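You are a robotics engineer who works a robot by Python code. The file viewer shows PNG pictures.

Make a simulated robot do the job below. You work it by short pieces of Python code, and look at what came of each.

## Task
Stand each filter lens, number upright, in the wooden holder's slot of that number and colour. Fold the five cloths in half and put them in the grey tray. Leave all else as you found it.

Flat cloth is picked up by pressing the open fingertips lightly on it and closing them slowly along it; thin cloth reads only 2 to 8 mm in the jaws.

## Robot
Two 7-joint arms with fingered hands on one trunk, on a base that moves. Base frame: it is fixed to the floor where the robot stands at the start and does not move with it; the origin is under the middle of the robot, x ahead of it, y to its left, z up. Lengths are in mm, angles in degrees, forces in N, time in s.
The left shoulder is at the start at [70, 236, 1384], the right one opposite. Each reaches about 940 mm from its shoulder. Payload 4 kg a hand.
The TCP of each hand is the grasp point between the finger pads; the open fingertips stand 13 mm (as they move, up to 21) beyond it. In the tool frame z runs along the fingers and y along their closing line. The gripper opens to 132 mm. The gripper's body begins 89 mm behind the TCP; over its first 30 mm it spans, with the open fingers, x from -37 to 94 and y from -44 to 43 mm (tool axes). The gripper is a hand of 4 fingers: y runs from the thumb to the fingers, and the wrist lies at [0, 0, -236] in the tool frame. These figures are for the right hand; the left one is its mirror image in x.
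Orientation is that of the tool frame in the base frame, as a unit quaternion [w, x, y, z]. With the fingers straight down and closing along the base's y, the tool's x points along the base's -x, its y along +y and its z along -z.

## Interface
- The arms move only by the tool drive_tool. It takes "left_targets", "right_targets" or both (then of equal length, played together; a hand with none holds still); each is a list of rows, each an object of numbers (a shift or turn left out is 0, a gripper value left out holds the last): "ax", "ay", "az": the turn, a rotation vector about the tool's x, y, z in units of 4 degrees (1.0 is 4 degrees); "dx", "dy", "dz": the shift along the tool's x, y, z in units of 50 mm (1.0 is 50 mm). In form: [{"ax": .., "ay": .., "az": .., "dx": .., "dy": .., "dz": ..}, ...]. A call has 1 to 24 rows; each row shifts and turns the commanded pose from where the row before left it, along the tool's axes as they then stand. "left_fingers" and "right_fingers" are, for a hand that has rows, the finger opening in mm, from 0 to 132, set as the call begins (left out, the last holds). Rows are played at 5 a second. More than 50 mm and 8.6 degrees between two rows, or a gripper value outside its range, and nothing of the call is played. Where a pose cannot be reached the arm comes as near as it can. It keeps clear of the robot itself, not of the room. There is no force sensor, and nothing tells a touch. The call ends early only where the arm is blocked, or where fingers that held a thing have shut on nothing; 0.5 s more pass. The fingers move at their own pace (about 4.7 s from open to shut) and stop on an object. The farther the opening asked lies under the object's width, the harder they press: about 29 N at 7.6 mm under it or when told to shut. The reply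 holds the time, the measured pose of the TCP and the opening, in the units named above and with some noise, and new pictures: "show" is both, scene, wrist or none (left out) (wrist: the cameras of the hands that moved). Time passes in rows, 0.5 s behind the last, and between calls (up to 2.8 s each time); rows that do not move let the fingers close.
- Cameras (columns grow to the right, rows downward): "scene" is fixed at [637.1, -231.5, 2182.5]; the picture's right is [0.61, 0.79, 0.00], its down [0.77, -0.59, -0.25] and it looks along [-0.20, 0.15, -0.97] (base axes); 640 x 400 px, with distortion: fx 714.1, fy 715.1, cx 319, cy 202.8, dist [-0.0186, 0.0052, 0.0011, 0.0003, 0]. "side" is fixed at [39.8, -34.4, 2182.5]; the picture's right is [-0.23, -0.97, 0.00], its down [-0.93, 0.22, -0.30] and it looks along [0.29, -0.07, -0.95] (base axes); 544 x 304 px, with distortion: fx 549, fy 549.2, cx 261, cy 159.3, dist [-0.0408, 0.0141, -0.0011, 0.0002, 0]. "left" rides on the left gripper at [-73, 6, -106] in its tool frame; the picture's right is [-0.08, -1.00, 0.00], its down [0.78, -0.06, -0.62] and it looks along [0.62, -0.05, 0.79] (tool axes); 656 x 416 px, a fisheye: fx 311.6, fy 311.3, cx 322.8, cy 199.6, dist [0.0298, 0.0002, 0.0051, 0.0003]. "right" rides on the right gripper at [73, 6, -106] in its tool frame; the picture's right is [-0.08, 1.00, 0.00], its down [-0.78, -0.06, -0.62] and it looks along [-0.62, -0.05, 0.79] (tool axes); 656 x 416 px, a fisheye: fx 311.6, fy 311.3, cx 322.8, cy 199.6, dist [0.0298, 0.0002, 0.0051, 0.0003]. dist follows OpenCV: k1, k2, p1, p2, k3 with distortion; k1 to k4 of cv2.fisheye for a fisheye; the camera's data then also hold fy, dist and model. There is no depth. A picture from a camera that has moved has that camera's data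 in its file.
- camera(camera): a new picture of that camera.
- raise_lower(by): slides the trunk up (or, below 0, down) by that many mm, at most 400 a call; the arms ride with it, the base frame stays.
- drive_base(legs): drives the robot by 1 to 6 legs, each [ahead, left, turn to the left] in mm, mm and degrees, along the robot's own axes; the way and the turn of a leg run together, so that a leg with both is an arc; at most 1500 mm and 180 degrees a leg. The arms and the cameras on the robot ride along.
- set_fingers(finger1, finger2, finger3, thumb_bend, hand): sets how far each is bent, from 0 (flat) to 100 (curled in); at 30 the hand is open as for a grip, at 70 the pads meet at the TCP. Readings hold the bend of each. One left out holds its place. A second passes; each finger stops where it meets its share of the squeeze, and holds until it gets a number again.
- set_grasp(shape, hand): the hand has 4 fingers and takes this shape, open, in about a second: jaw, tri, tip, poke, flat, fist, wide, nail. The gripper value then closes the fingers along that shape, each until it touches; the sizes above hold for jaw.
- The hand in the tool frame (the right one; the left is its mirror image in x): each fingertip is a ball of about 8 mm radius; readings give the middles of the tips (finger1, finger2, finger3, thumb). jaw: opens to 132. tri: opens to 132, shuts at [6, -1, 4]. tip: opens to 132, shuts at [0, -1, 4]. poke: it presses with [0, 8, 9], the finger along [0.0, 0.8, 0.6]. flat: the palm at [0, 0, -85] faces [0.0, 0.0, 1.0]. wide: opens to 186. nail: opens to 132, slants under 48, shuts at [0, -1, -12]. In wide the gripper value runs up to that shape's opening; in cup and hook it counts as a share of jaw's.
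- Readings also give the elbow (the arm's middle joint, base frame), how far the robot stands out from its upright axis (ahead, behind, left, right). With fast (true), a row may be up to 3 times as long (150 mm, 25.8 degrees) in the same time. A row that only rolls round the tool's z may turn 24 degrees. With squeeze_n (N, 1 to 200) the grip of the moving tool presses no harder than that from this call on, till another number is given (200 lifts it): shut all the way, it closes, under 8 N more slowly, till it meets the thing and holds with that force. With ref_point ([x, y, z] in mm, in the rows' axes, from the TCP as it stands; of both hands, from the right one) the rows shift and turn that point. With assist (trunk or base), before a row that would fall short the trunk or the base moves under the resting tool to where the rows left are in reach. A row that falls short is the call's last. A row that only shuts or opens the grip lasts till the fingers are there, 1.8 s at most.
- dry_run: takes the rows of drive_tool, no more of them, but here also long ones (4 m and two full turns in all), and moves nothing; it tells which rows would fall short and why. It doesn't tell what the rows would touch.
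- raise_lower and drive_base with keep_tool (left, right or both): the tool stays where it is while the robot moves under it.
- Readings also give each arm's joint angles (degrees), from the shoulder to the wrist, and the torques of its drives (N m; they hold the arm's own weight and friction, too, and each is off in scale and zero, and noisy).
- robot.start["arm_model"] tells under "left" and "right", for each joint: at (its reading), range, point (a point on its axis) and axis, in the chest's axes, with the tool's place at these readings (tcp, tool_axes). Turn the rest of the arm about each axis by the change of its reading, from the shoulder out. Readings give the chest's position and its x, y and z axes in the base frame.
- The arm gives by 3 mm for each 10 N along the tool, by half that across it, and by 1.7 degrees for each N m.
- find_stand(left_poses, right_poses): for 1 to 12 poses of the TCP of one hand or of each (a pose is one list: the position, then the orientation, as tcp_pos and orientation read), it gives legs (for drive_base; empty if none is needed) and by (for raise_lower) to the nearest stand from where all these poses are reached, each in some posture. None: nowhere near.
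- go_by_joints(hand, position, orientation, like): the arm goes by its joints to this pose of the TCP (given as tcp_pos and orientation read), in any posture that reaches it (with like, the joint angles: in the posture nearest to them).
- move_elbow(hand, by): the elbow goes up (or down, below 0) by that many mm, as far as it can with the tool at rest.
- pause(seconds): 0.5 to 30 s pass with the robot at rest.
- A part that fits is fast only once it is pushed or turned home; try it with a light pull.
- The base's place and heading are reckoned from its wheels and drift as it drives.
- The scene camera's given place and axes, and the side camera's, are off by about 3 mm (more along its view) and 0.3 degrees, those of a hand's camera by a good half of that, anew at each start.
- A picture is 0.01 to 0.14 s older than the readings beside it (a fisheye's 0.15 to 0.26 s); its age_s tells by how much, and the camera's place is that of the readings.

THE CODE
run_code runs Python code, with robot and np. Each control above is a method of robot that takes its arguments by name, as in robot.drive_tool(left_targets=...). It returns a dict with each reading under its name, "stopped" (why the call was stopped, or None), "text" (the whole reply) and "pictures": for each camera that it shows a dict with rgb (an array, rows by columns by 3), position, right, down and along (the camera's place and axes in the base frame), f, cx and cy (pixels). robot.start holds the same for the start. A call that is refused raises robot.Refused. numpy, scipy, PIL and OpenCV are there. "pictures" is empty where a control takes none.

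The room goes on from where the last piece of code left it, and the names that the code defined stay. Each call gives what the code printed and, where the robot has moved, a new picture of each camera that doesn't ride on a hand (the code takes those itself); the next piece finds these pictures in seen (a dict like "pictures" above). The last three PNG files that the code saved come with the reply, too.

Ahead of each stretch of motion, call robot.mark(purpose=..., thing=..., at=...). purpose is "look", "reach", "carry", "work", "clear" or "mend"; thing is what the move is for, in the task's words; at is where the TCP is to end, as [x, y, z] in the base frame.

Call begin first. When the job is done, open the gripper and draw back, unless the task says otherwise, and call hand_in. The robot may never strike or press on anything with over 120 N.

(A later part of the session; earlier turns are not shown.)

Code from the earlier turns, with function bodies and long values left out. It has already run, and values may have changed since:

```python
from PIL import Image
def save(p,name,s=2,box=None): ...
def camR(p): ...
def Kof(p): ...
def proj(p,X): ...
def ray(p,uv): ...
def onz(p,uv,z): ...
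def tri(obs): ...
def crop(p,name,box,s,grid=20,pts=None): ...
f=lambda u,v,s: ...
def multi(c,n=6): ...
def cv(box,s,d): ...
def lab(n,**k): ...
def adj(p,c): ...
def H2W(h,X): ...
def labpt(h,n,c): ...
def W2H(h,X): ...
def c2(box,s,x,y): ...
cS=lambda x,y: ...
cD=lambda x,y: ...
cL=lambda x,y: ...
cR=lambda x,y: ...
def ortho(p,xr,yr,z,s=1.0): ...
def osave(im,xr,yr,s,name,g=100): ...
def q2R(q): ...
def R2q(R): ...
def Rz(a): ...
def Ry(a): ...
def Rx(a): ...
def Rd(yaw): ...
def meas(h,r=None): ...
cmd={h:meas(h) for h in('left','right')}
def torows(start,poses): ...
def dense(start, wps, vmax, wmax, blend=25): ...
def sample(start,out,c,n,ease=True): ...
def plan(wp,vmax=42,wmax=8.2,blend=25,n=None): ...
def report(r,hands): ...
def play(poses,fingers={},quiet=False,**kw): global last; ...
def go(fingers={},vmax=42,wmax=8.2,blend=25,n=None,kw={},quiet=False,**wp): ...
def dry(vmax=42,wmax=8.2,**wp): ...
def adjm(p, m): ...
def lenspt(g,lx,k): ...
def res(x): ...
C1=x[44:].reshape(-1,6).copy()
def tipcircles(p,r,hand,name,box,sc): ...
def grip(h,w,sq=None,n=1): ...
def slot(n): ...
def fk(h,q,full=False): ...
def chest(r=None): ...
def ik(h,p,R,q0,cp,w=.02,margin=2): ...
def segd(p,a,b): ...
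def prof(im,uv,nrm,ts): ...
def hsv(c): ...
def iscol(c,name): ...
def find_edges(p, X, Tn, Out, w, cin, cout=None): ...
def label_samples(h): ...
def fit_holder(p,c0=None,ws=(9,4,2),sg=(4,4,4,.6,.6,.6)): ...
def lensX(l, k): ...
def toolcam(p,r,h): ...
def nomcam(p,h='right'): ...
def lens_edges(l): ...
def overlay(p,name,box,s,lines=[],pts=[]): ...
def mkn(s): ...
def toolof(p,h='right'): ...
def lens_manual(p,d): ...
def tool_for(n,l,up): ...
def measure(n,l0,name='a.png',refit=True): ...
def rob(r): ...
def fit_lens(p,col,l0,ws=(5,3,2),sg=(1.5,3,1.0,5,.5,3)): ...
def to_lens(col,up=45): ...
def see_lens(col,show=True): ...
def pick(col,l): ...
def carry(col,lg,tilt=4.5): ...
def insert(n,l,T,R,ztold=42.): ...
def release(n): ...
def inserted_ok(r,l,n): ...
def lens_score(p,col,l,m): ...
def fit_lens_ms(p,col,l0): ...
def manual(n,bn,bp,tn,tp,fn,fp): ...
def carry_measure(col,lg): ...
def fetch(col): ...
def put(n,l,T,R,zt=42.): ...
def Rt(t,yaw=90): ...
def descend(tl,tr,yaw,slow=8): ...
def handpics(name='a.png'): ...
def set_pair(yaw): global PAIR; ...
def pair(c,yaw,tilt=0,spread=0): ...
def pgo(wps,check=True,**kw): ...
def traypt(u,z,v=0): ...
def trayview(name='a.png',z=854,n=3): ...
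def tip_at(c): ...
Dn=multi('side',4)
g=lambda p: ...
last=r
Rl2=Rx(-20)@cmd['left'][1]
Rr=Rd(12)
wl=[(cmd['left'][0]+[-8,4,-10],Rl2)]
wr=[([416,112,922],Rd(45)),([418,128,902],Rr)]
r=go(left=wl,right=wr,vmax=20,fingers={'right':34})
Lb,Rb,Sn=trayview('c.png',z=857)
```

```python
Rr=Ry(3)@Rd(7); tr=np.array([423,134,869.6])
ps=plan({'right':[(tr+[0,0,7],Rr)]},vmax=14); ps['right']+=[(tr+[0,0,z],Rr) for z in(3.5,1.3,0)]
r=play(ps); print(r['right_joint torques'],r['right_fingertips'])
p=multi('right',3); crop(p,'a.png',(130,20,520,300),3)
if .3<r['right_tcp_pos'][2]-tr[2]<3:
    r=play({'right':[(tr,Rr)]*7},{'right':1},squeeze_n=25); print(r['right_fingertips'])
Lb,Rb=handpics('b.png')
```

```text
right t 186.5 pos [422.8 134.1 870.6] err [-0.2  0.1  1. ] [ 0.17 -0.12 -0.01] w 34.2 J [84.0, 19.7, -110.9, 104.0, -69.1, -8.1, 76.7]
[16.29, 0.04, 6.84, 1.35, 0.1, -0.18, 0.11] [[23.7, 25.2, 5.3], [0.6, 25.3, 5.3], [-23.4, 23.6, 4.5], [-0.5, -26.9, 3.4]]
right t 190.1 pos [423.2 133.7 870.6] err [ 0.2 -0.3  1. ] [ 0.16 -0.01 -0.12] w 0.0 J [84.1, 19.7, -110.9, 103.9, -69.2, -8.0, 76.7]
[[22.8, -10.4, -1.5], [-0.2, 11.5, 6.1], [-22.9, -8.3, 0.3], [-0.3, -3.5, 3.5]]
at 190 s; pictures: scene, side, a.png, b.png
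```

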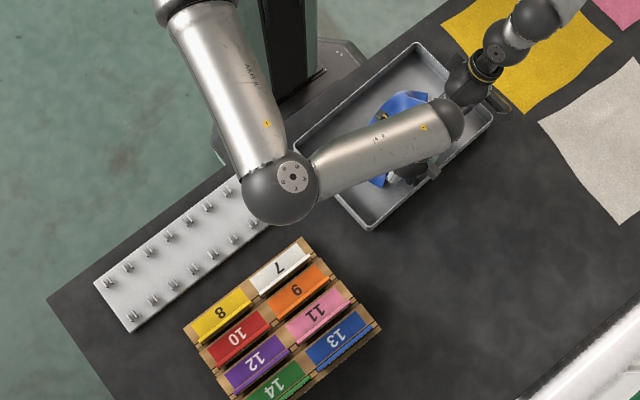

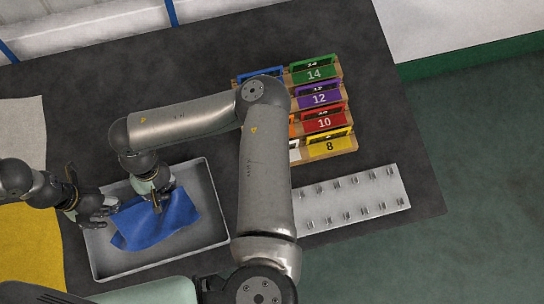

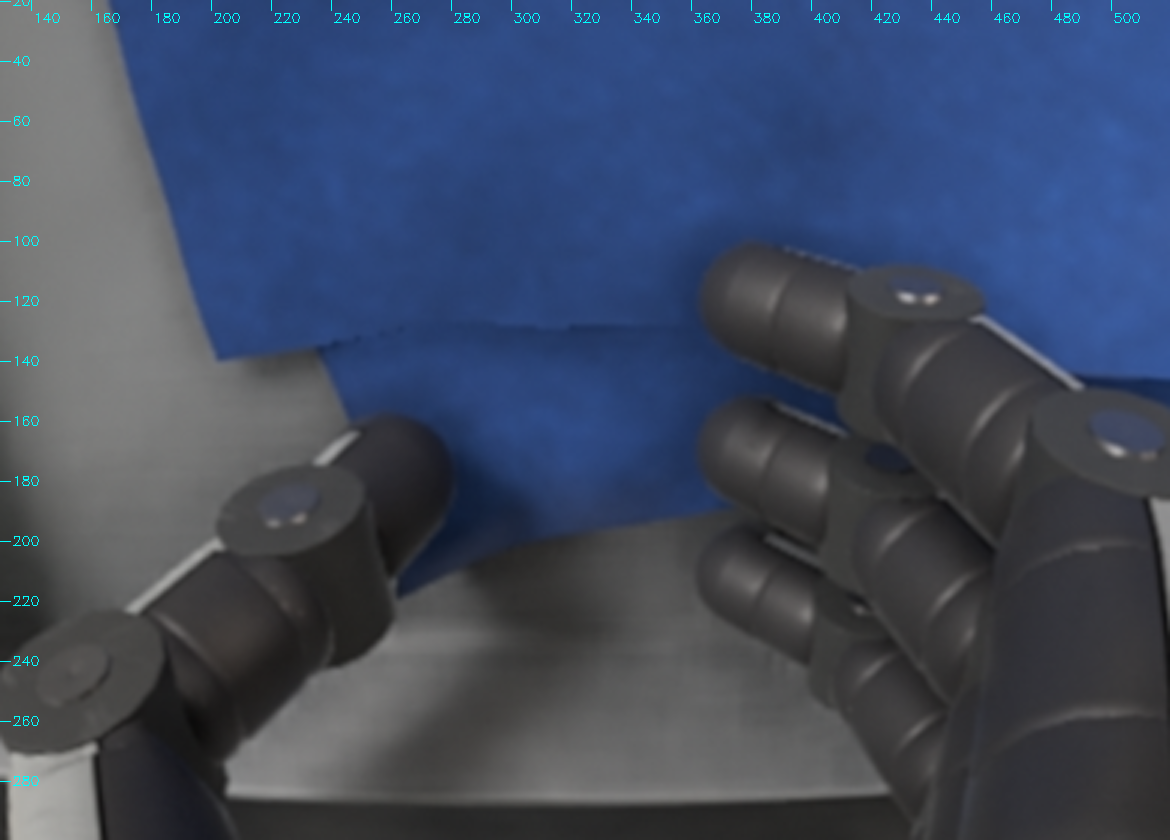

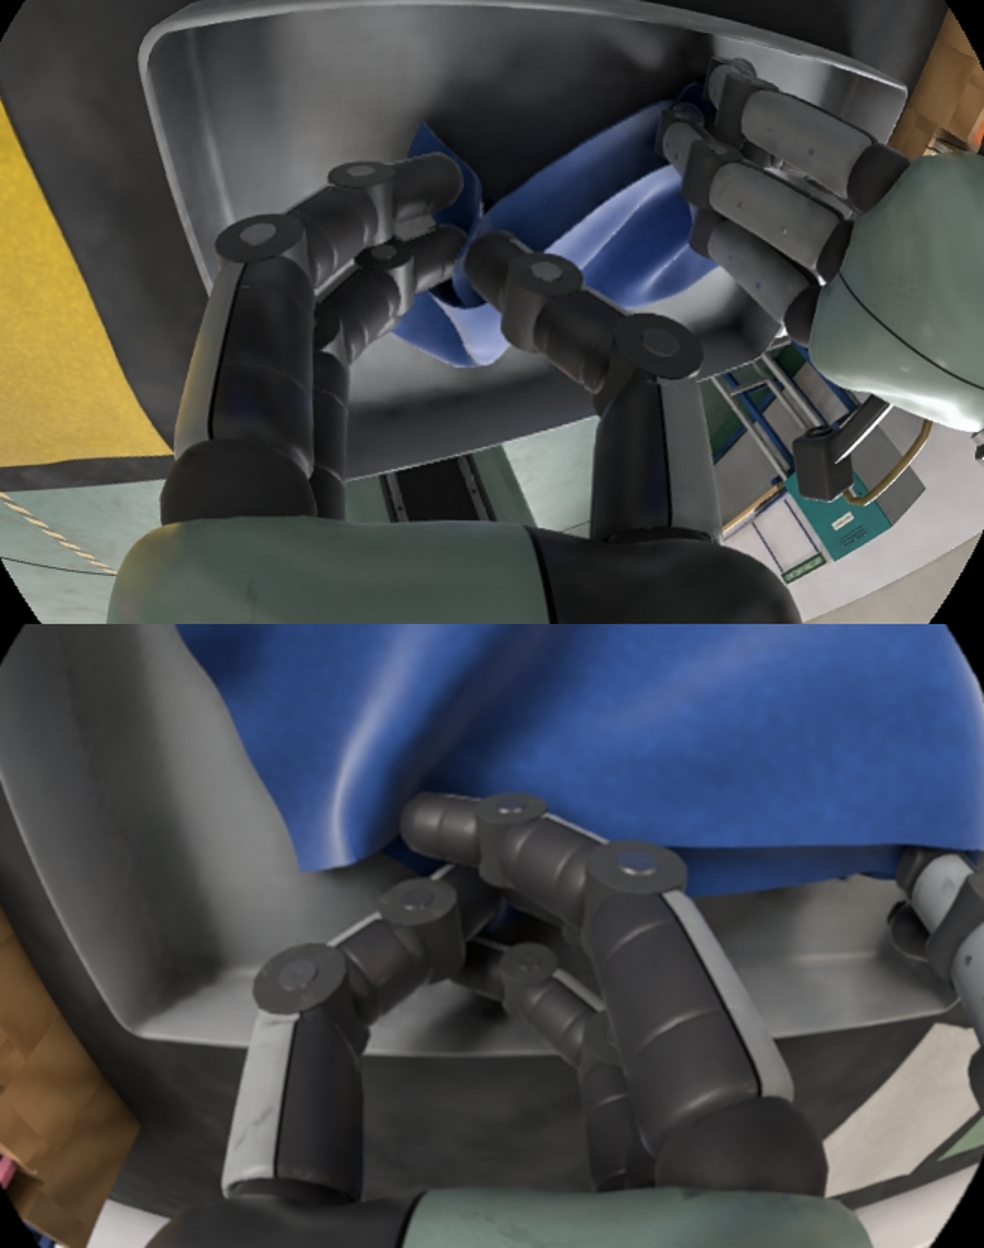

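```python
robot.mark(purpose='mend',thing='blue cloth (unfold)',at=[415,128,950])
Rr2=Rx(8)@Rd(4); Rl2=Rx(-14)@Rd(2)
wl=[([400,248,950],Rl2)]; wr=[([415,128,950],Rr2)]
dry(left=wl,right=wr,vmax=14)
r=go(left=wl,right=wr,vmax=14)
for h in cmd: print(h,last[h+'_fingertips'])
Lb,Rb=handpics('b.png')
Dn=multi('side',4);crop(Dn,'a.png',(40,120,260,304),5)
```

```text
8 every row is in reach
left fingertips at the last pose, as now bent (base frame): [[422.0, 262.0, 941.0], [399.0, 257.0, 941.0], [376.0, 277.0, 938.0], [400.0, 243.0, 949.0]]
right fingertips at the last pose, as now bent (base frame): [[393.0, 115.0, 949.0], [414.0, 140.0, 945.0], [439.0, 121.0, 949.0], [415.0, 124.0, 946.0]]
left t 192.2 pos [400.2 248.5 949.7] err [ 0.2  0.5 -0.3] [-0.02  0.08 -0.16] w 15.1 J [101.9, 28.5, -120.8, 123.0, -49.2, -4.3, -88.9]
right t 192.2 pos [415.5 127.1 949.2] err [ 0.5 -0.9 -0.8] [0.14 0.27 0.16] w 0.0 J [90.5, 30.7, -104.9, 118.8, -68.7, -6.2, 82.6]
left [[-22.9, 13.7, 5.1], [-0.9, 10.0, 6.6], [22.6, 30.8, 5.0], [0.5, -5.5, 2.3]]
right [[22.8, -10.4, -1.5], [-0.1, 12.5, 6.5], [-22.9, -8.3, 0.3], [0.3, -2.5, 2.3]]
at 192 s; pictures: scene, side, b.png, a.png
```

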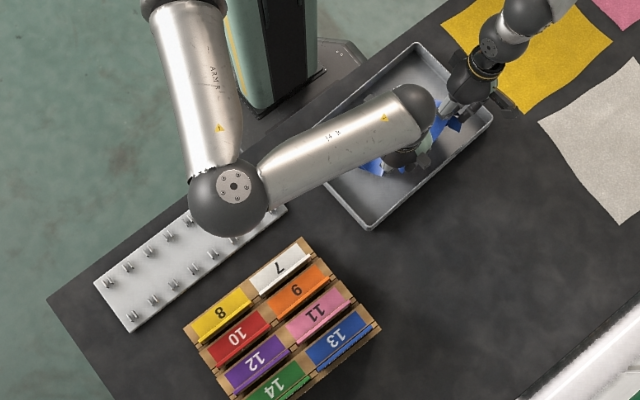

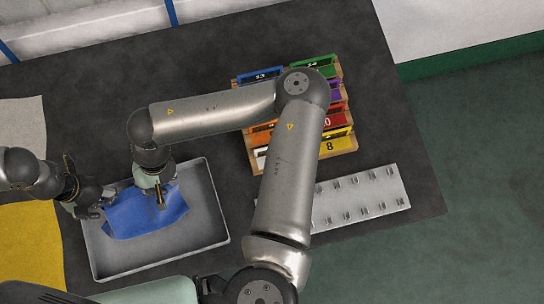

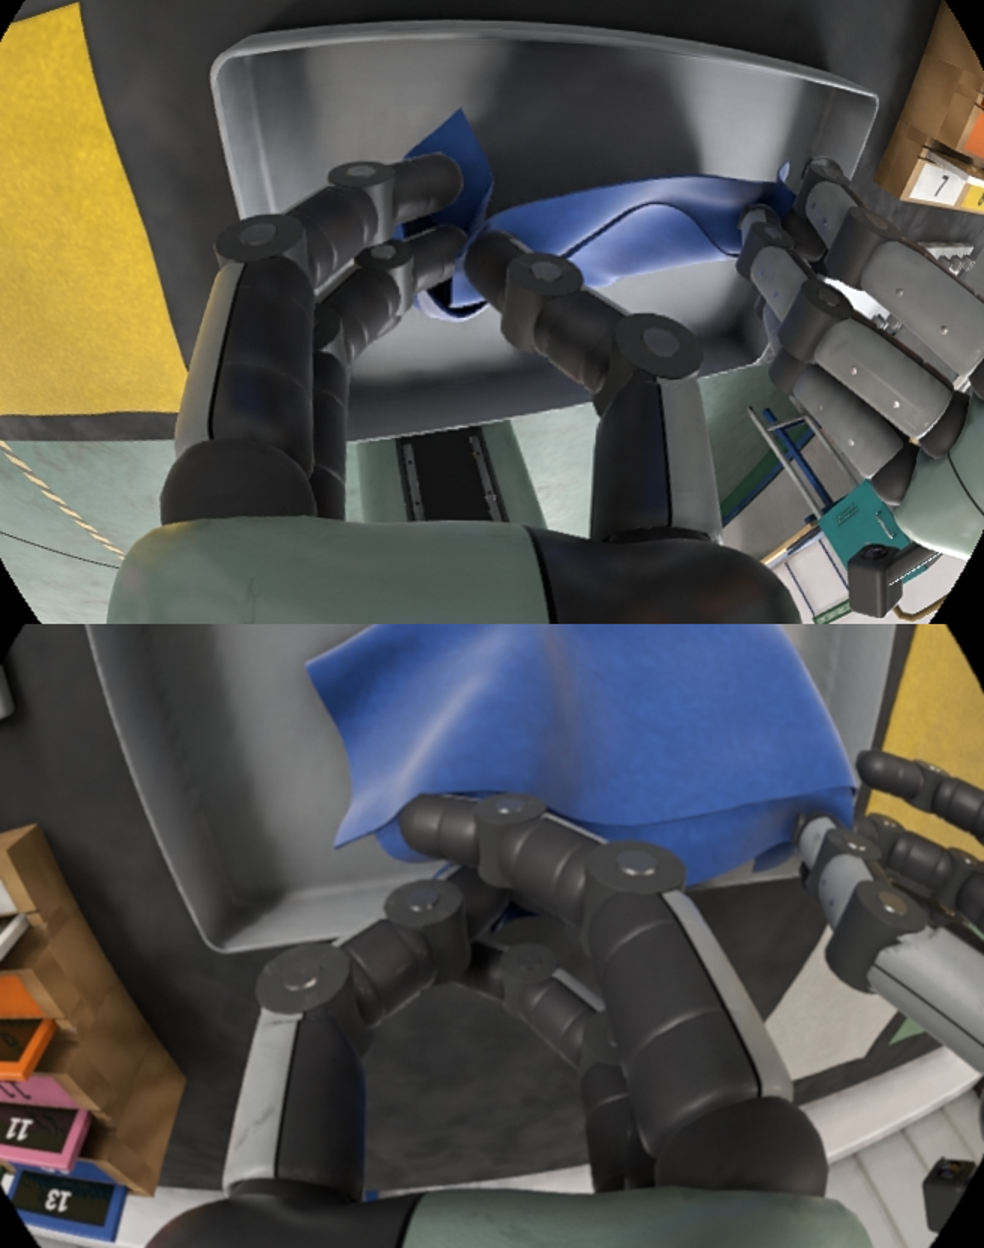

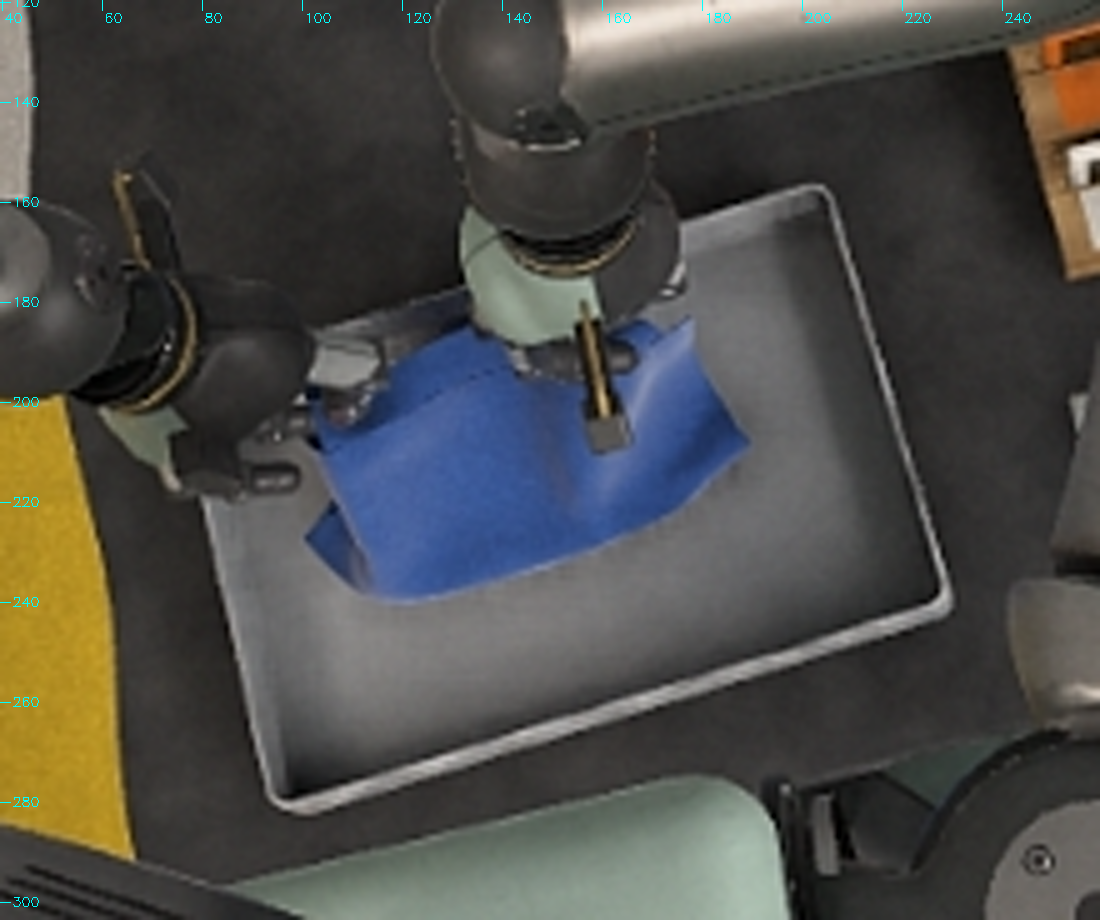

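```python
c=set_pair(7.0); print(c)
robot.mark(purpose='mend',thing='blue cloth (unfold)',at=[490,140,1135])
r=pgo([pair(c+[15,0,110],5,-6),pair([485,200,1135],2,-15)],vmax=28,blend=60)
Lb,Rb=handpics('b.png')
Dn=multi('side',4);crop(Dn,'a.png',(0,60,260,304),4);Sn=multi('scene',2);crop(Sn,'c.png',(280,0,600,280),3)
```

```text
[407.5 188.  950. ]
left t 194.9 pos [ 482.9  261.4 1134.3] err [ 0.14  0.97 -0.7 ] [ 0.08 -0.02 -0.04] w 15.1 J [123.5, 33.5, -111.0, 124.3, -59.2, 8.0, -92.7]
right t 194.9 pos [ 488.3  138.3 1134.9] err [ 1.06 -1.27 -0.1 ] [0.15 0.39 0.12] w 0.0 J [118.9, 29.9, -104.1, 122.4, -69.0, 5.6, 94.1]
at 196 s; pictures: scene, side, b.png, a.png, c.png
```

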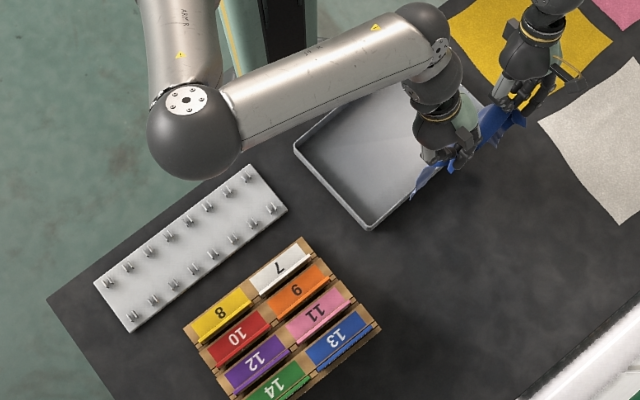

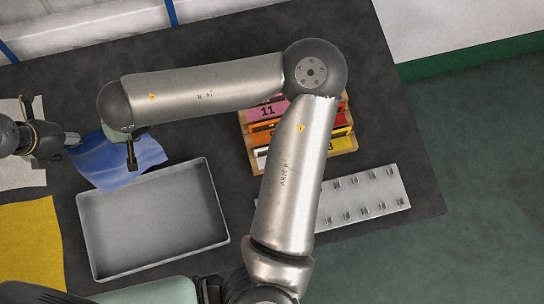

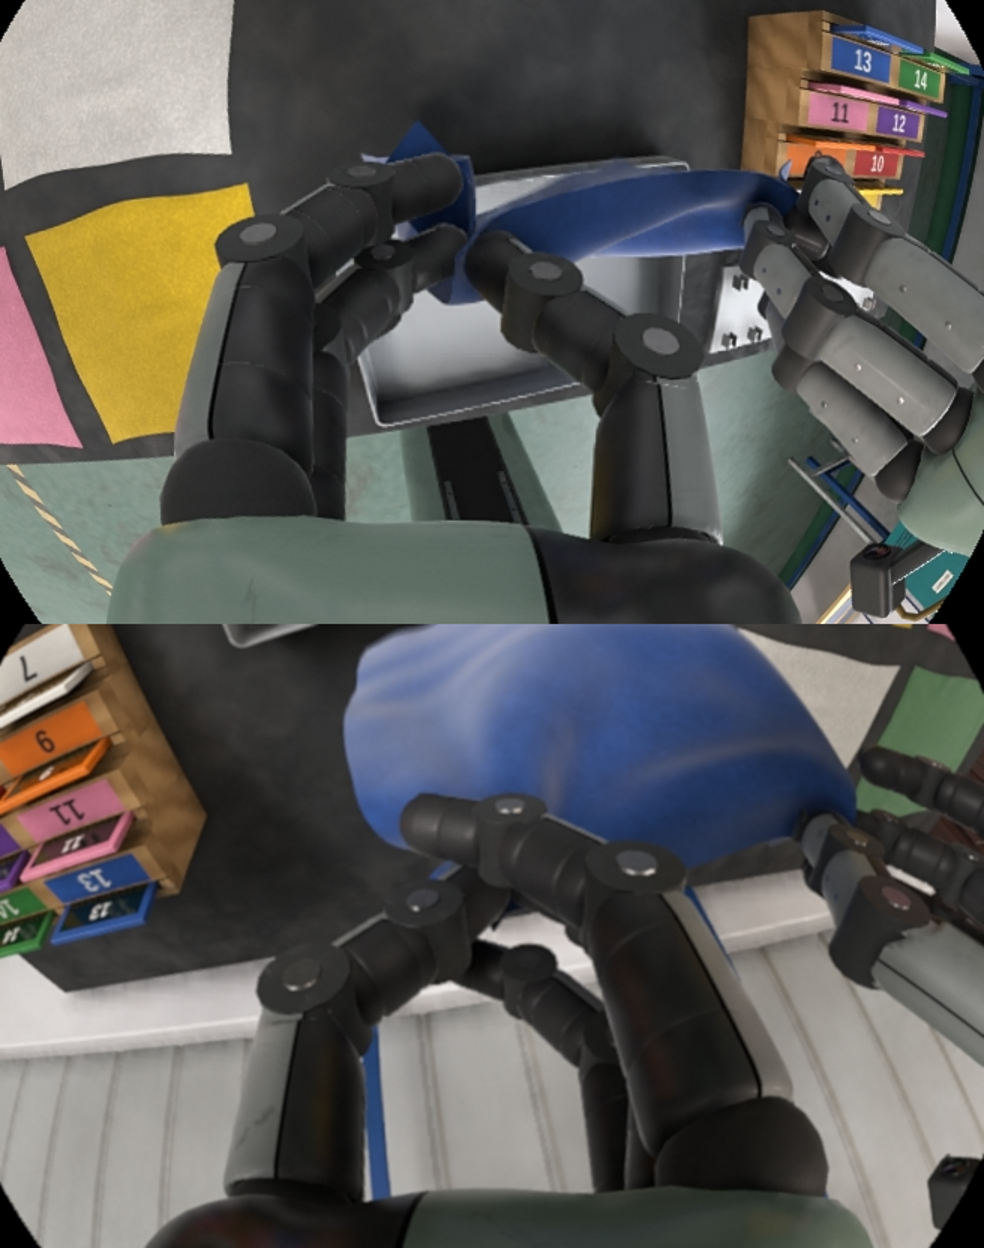

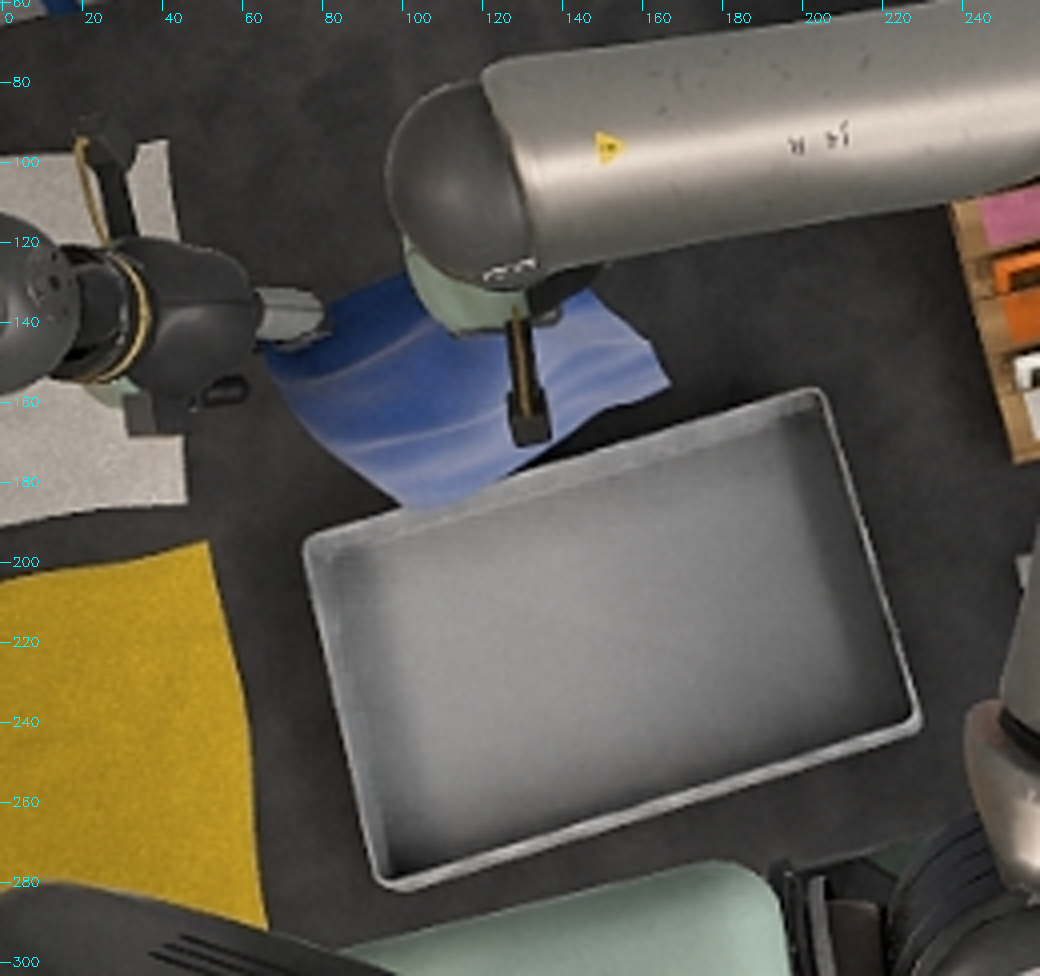

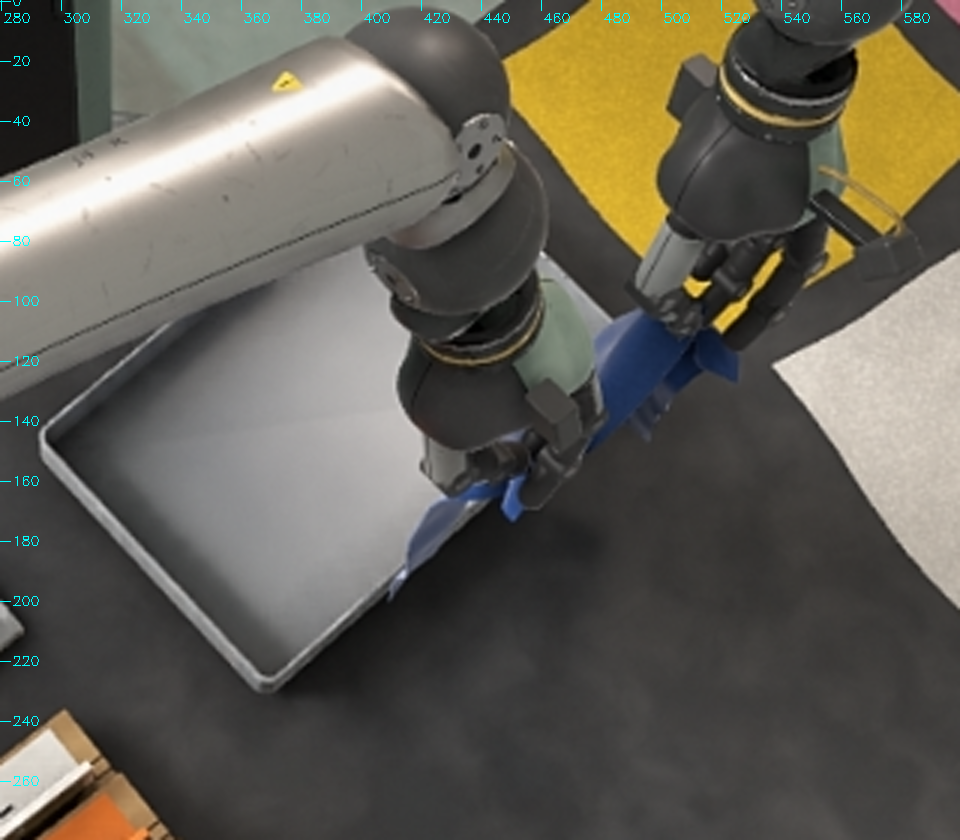

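```python
Sa=adj(Sn,C1[0]);Da=adj(Dn,C1[1])
print(tri([(Sa,c2((280,0),3,648,440)),(Lb,np.array([362,157])/1.5)]))
print(tri([(Sa,c2((280,0),3,388,600)),(Da,c2((0,60),4,670,383))]))
crop(g(Lb),'a.png',(200,50,560,240),4); crop(g(Sn),'b.png',(390,70,550,220),6)
```

```text
(array([492.71, 298.39, 887.45]), [array([-0.7, -1. ]), array([-0.2, -1.9])])
(array([480.73,  91.34, 927.92]), [array([ 0.7, -0.3]), array([0.5, 0.1])])
at 196 s; pictures: a.png, b.png
```

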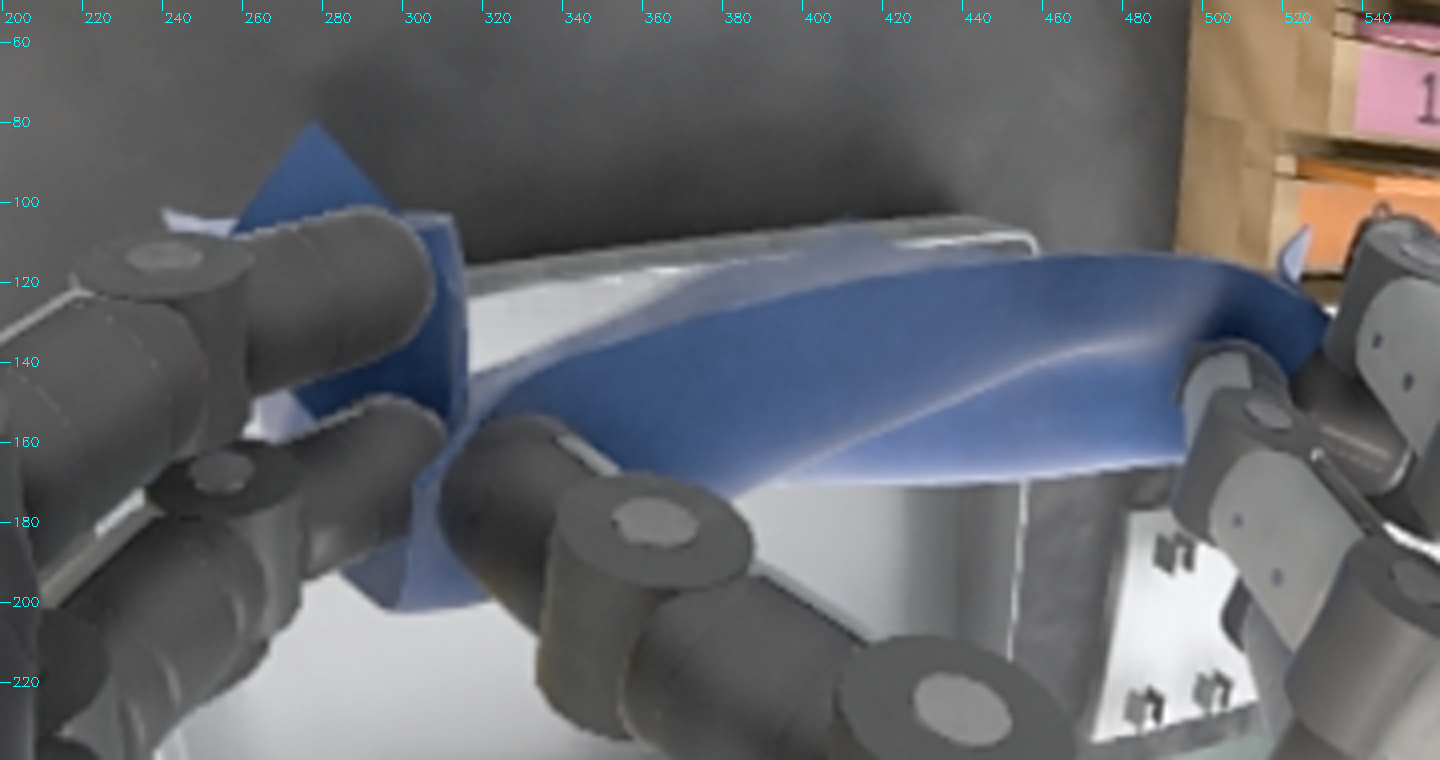

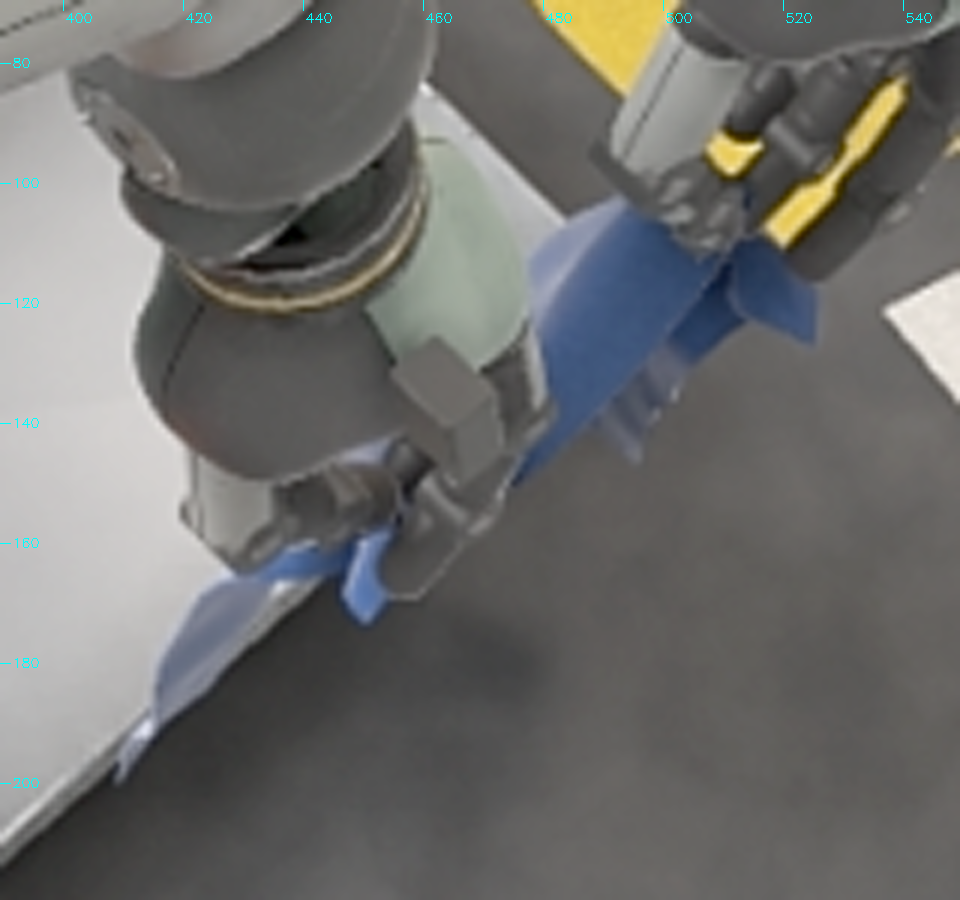

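```python
robot.mark(purpose='mend',thing='blue cloth (lay flat to fold anew)',at=[738,135,893])
r=pgo([pair([515,240,1112],2,-15),pair([545,200,1065],2,-16),pair([615,188,995],2,-18),pair([738,195,893],2,-22)],vmax=24,blend=25)
Lb,Rb=handpics('b.png')
Dn=multi('side',4);crop(Dn,'a.png',(0,0,260,244),4);Sn=multi('scene',2);crop(Sn,'c.png',(360,80,640,360),3)
```

```text
left t 200.4 pos [735.7 255.9 893.3] err [-0.06  0.47  0.3 ] [-0.14  0.09  0.04] w 15.1 J [89.5, 10.3, -125.5, 59.2, -35.0, 7.4, -127.3]
right t 200.4 pos [739.9 133.7 892.1] err [-0.34 -0.87 -0.9 ] [0.15 0.4  0.1 ] w 0.0 J [87.8, 10.3, -120.7, 58.6, -41.1, 0.8, 54.7]
at 201 s; pictures: scene, side, b.png, a.png, c.png
```

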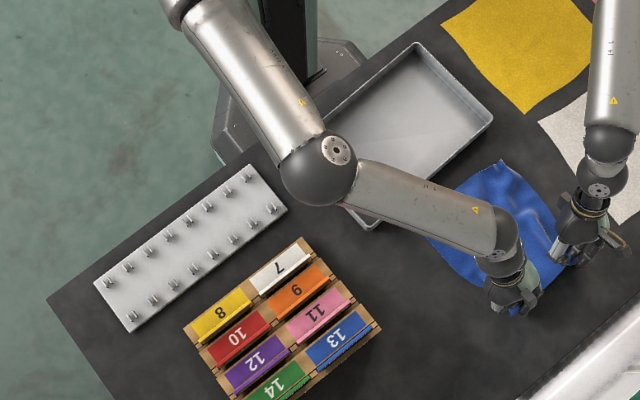

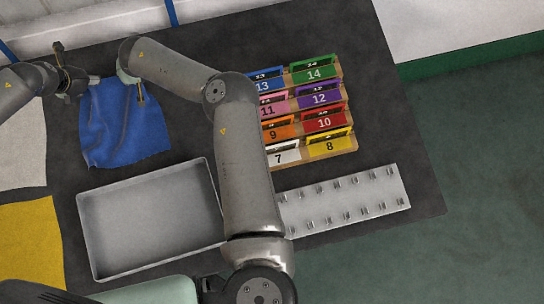

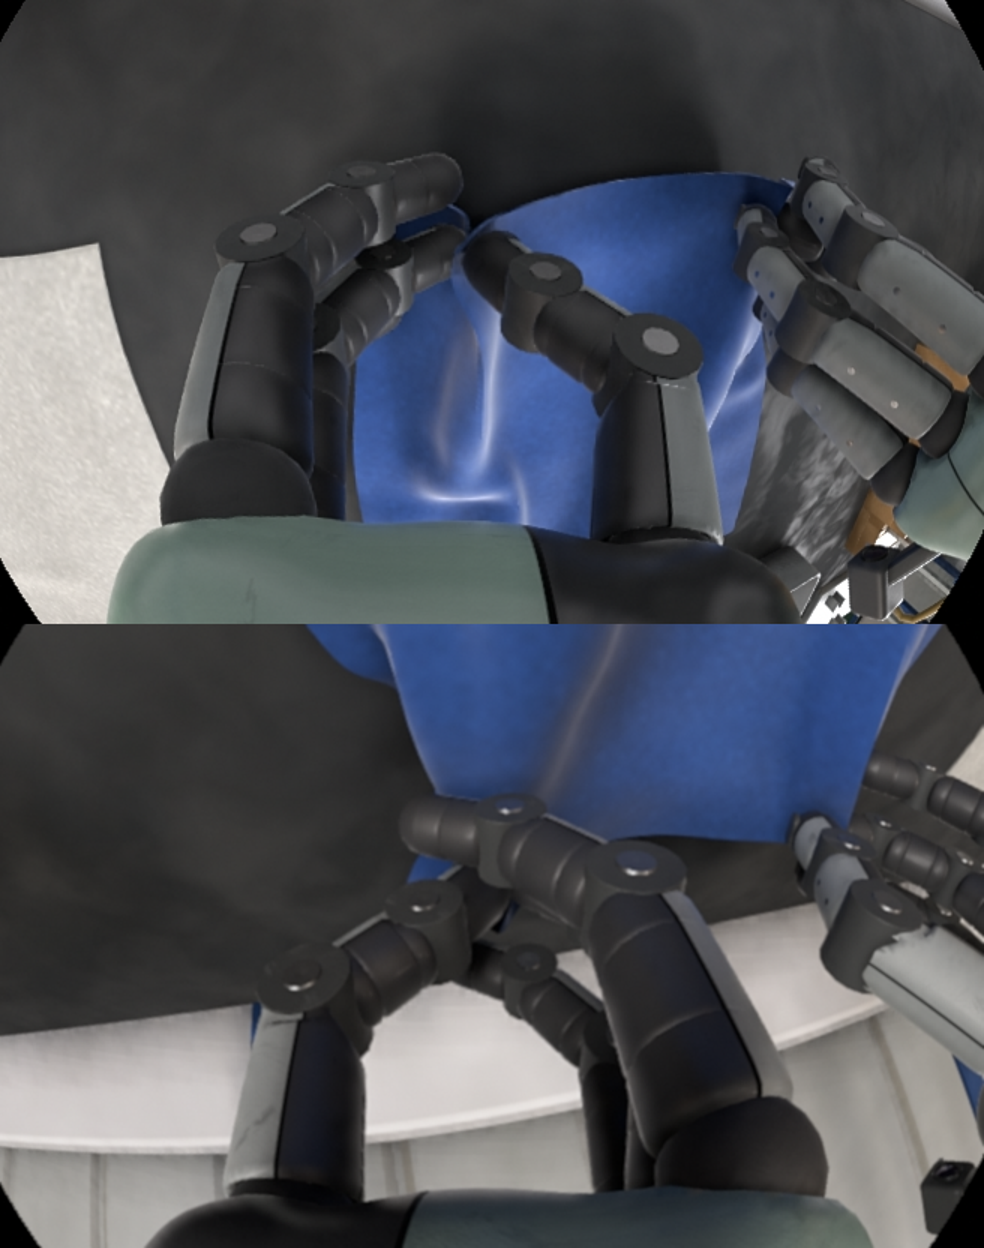

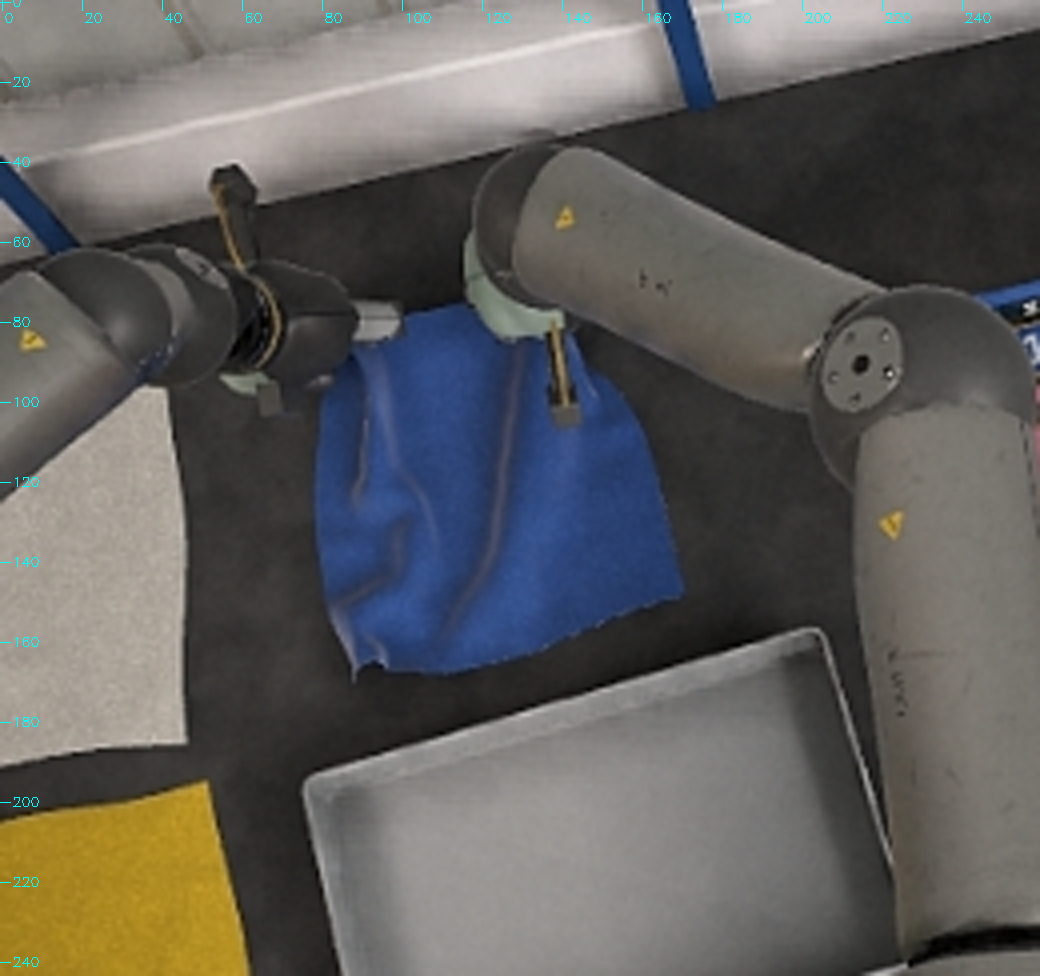

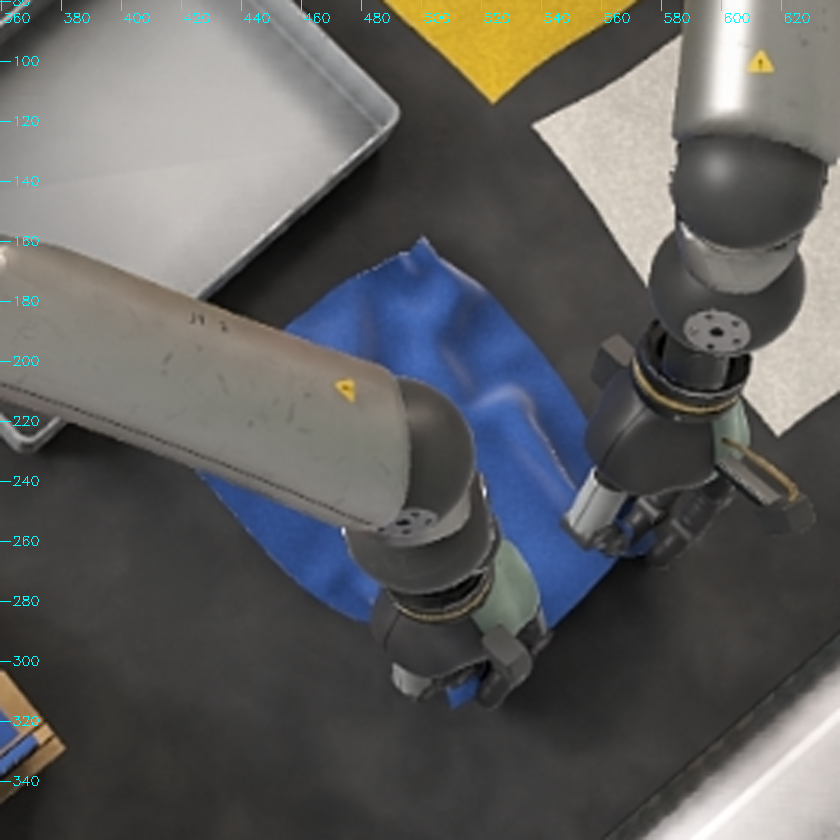

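```python
robot.mark(purpose='clear',thing='blue cloth',at=[630,110,960])
r=play(plan({'left':[(cmd['left'][0]+[0,14,0],cmd['left'][1])],'right':[(cmd['right'][0]+[0,-10,0],cmd['right'][1])]},n=6),{'left':44,'right':44})
wl=[(cmd['left'][0]+[-10,15,55],cmd['left'][1]),([630,300,965],Rd(92))]; wr=[(cmd['right'][0]+[-10,-15,55],cmd['right'][1]),([635,115,965],Rd(92))]
dry(left=wl,right=wr)
r=go(left=wl,right=wr)
def areaview(xr,yr,z=852,s=1.8,name='a.png',fixed=True):
    ps=[multi('left',3),multi('right',3)]+([adj(multi('scene',2),C1[0]),adj(multi('side',4),C1[1])] if fixed else [])
    out=[]
    for p in ps: osave(ortho(p,xr,yr,z,s),xr,yr,s,'tmp_.jpg',50); out.append(np.array(Image.open('tmp_.jpg')))
    Image.fromarray(np.vstack([np.hstack(out[:2]),np.hstack(out[2:])]) if fixed else np.hstack(out)).save(name); return ps
ps=areaview((460,800),(20,400))
```

```text
left t 202.8 pos [735.9 270.2 892.3] err [ 0.14  0.77 -0.7 ] [-0.14  0.09  0.04] w 43.6 J [89.7, 12.1, -125.8, 60.2, -34.5, 7.4, -128.1]
right t 202.8 pos [740.3 124.5 891.4] err [ 0.06 -0.07 -1.6 ] [0.15 0.29 0.09] w 43.9 J [87.8, 11.5, -120.7, 59.4, -40.9, 0.5, 54.2]
15 every row is in reach
left fingertips at the last pose, as now bent (base frame): [[599.0, 323.0, 960.0], [601.0, 300.0, 960.0], [601.0, 277.0, 960.0], [662.0, 302.0, 961.0]]
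right fingertips at the last pose, as now bent (base frame): [[607.0, 90.0, 959.0], [605.0, 113.0, 959.0], [605.0, 136.0, 959.0], [667.0, 115.0, 960.0]]
left t 206.3 pos [630.5 301.2 964.7] err [ 0.5  1.2 -0.3] [ 0.16  0.   -0.22] w 43.6 J [95.0, 12.2, -111.5, 65.4, -73.2, 12.6, -34.4]
right t 206.3 pos [635.8 114.5 964.4] err [ 0.8 -0.5 -0.6] [ 0.07  0.41 -0.22] w 43.9 J [102.1, 6.1, -127.8, 66.6, -60.2, 25.1, -28.3]
at 206 s; pictures: scene, side, a.png
```

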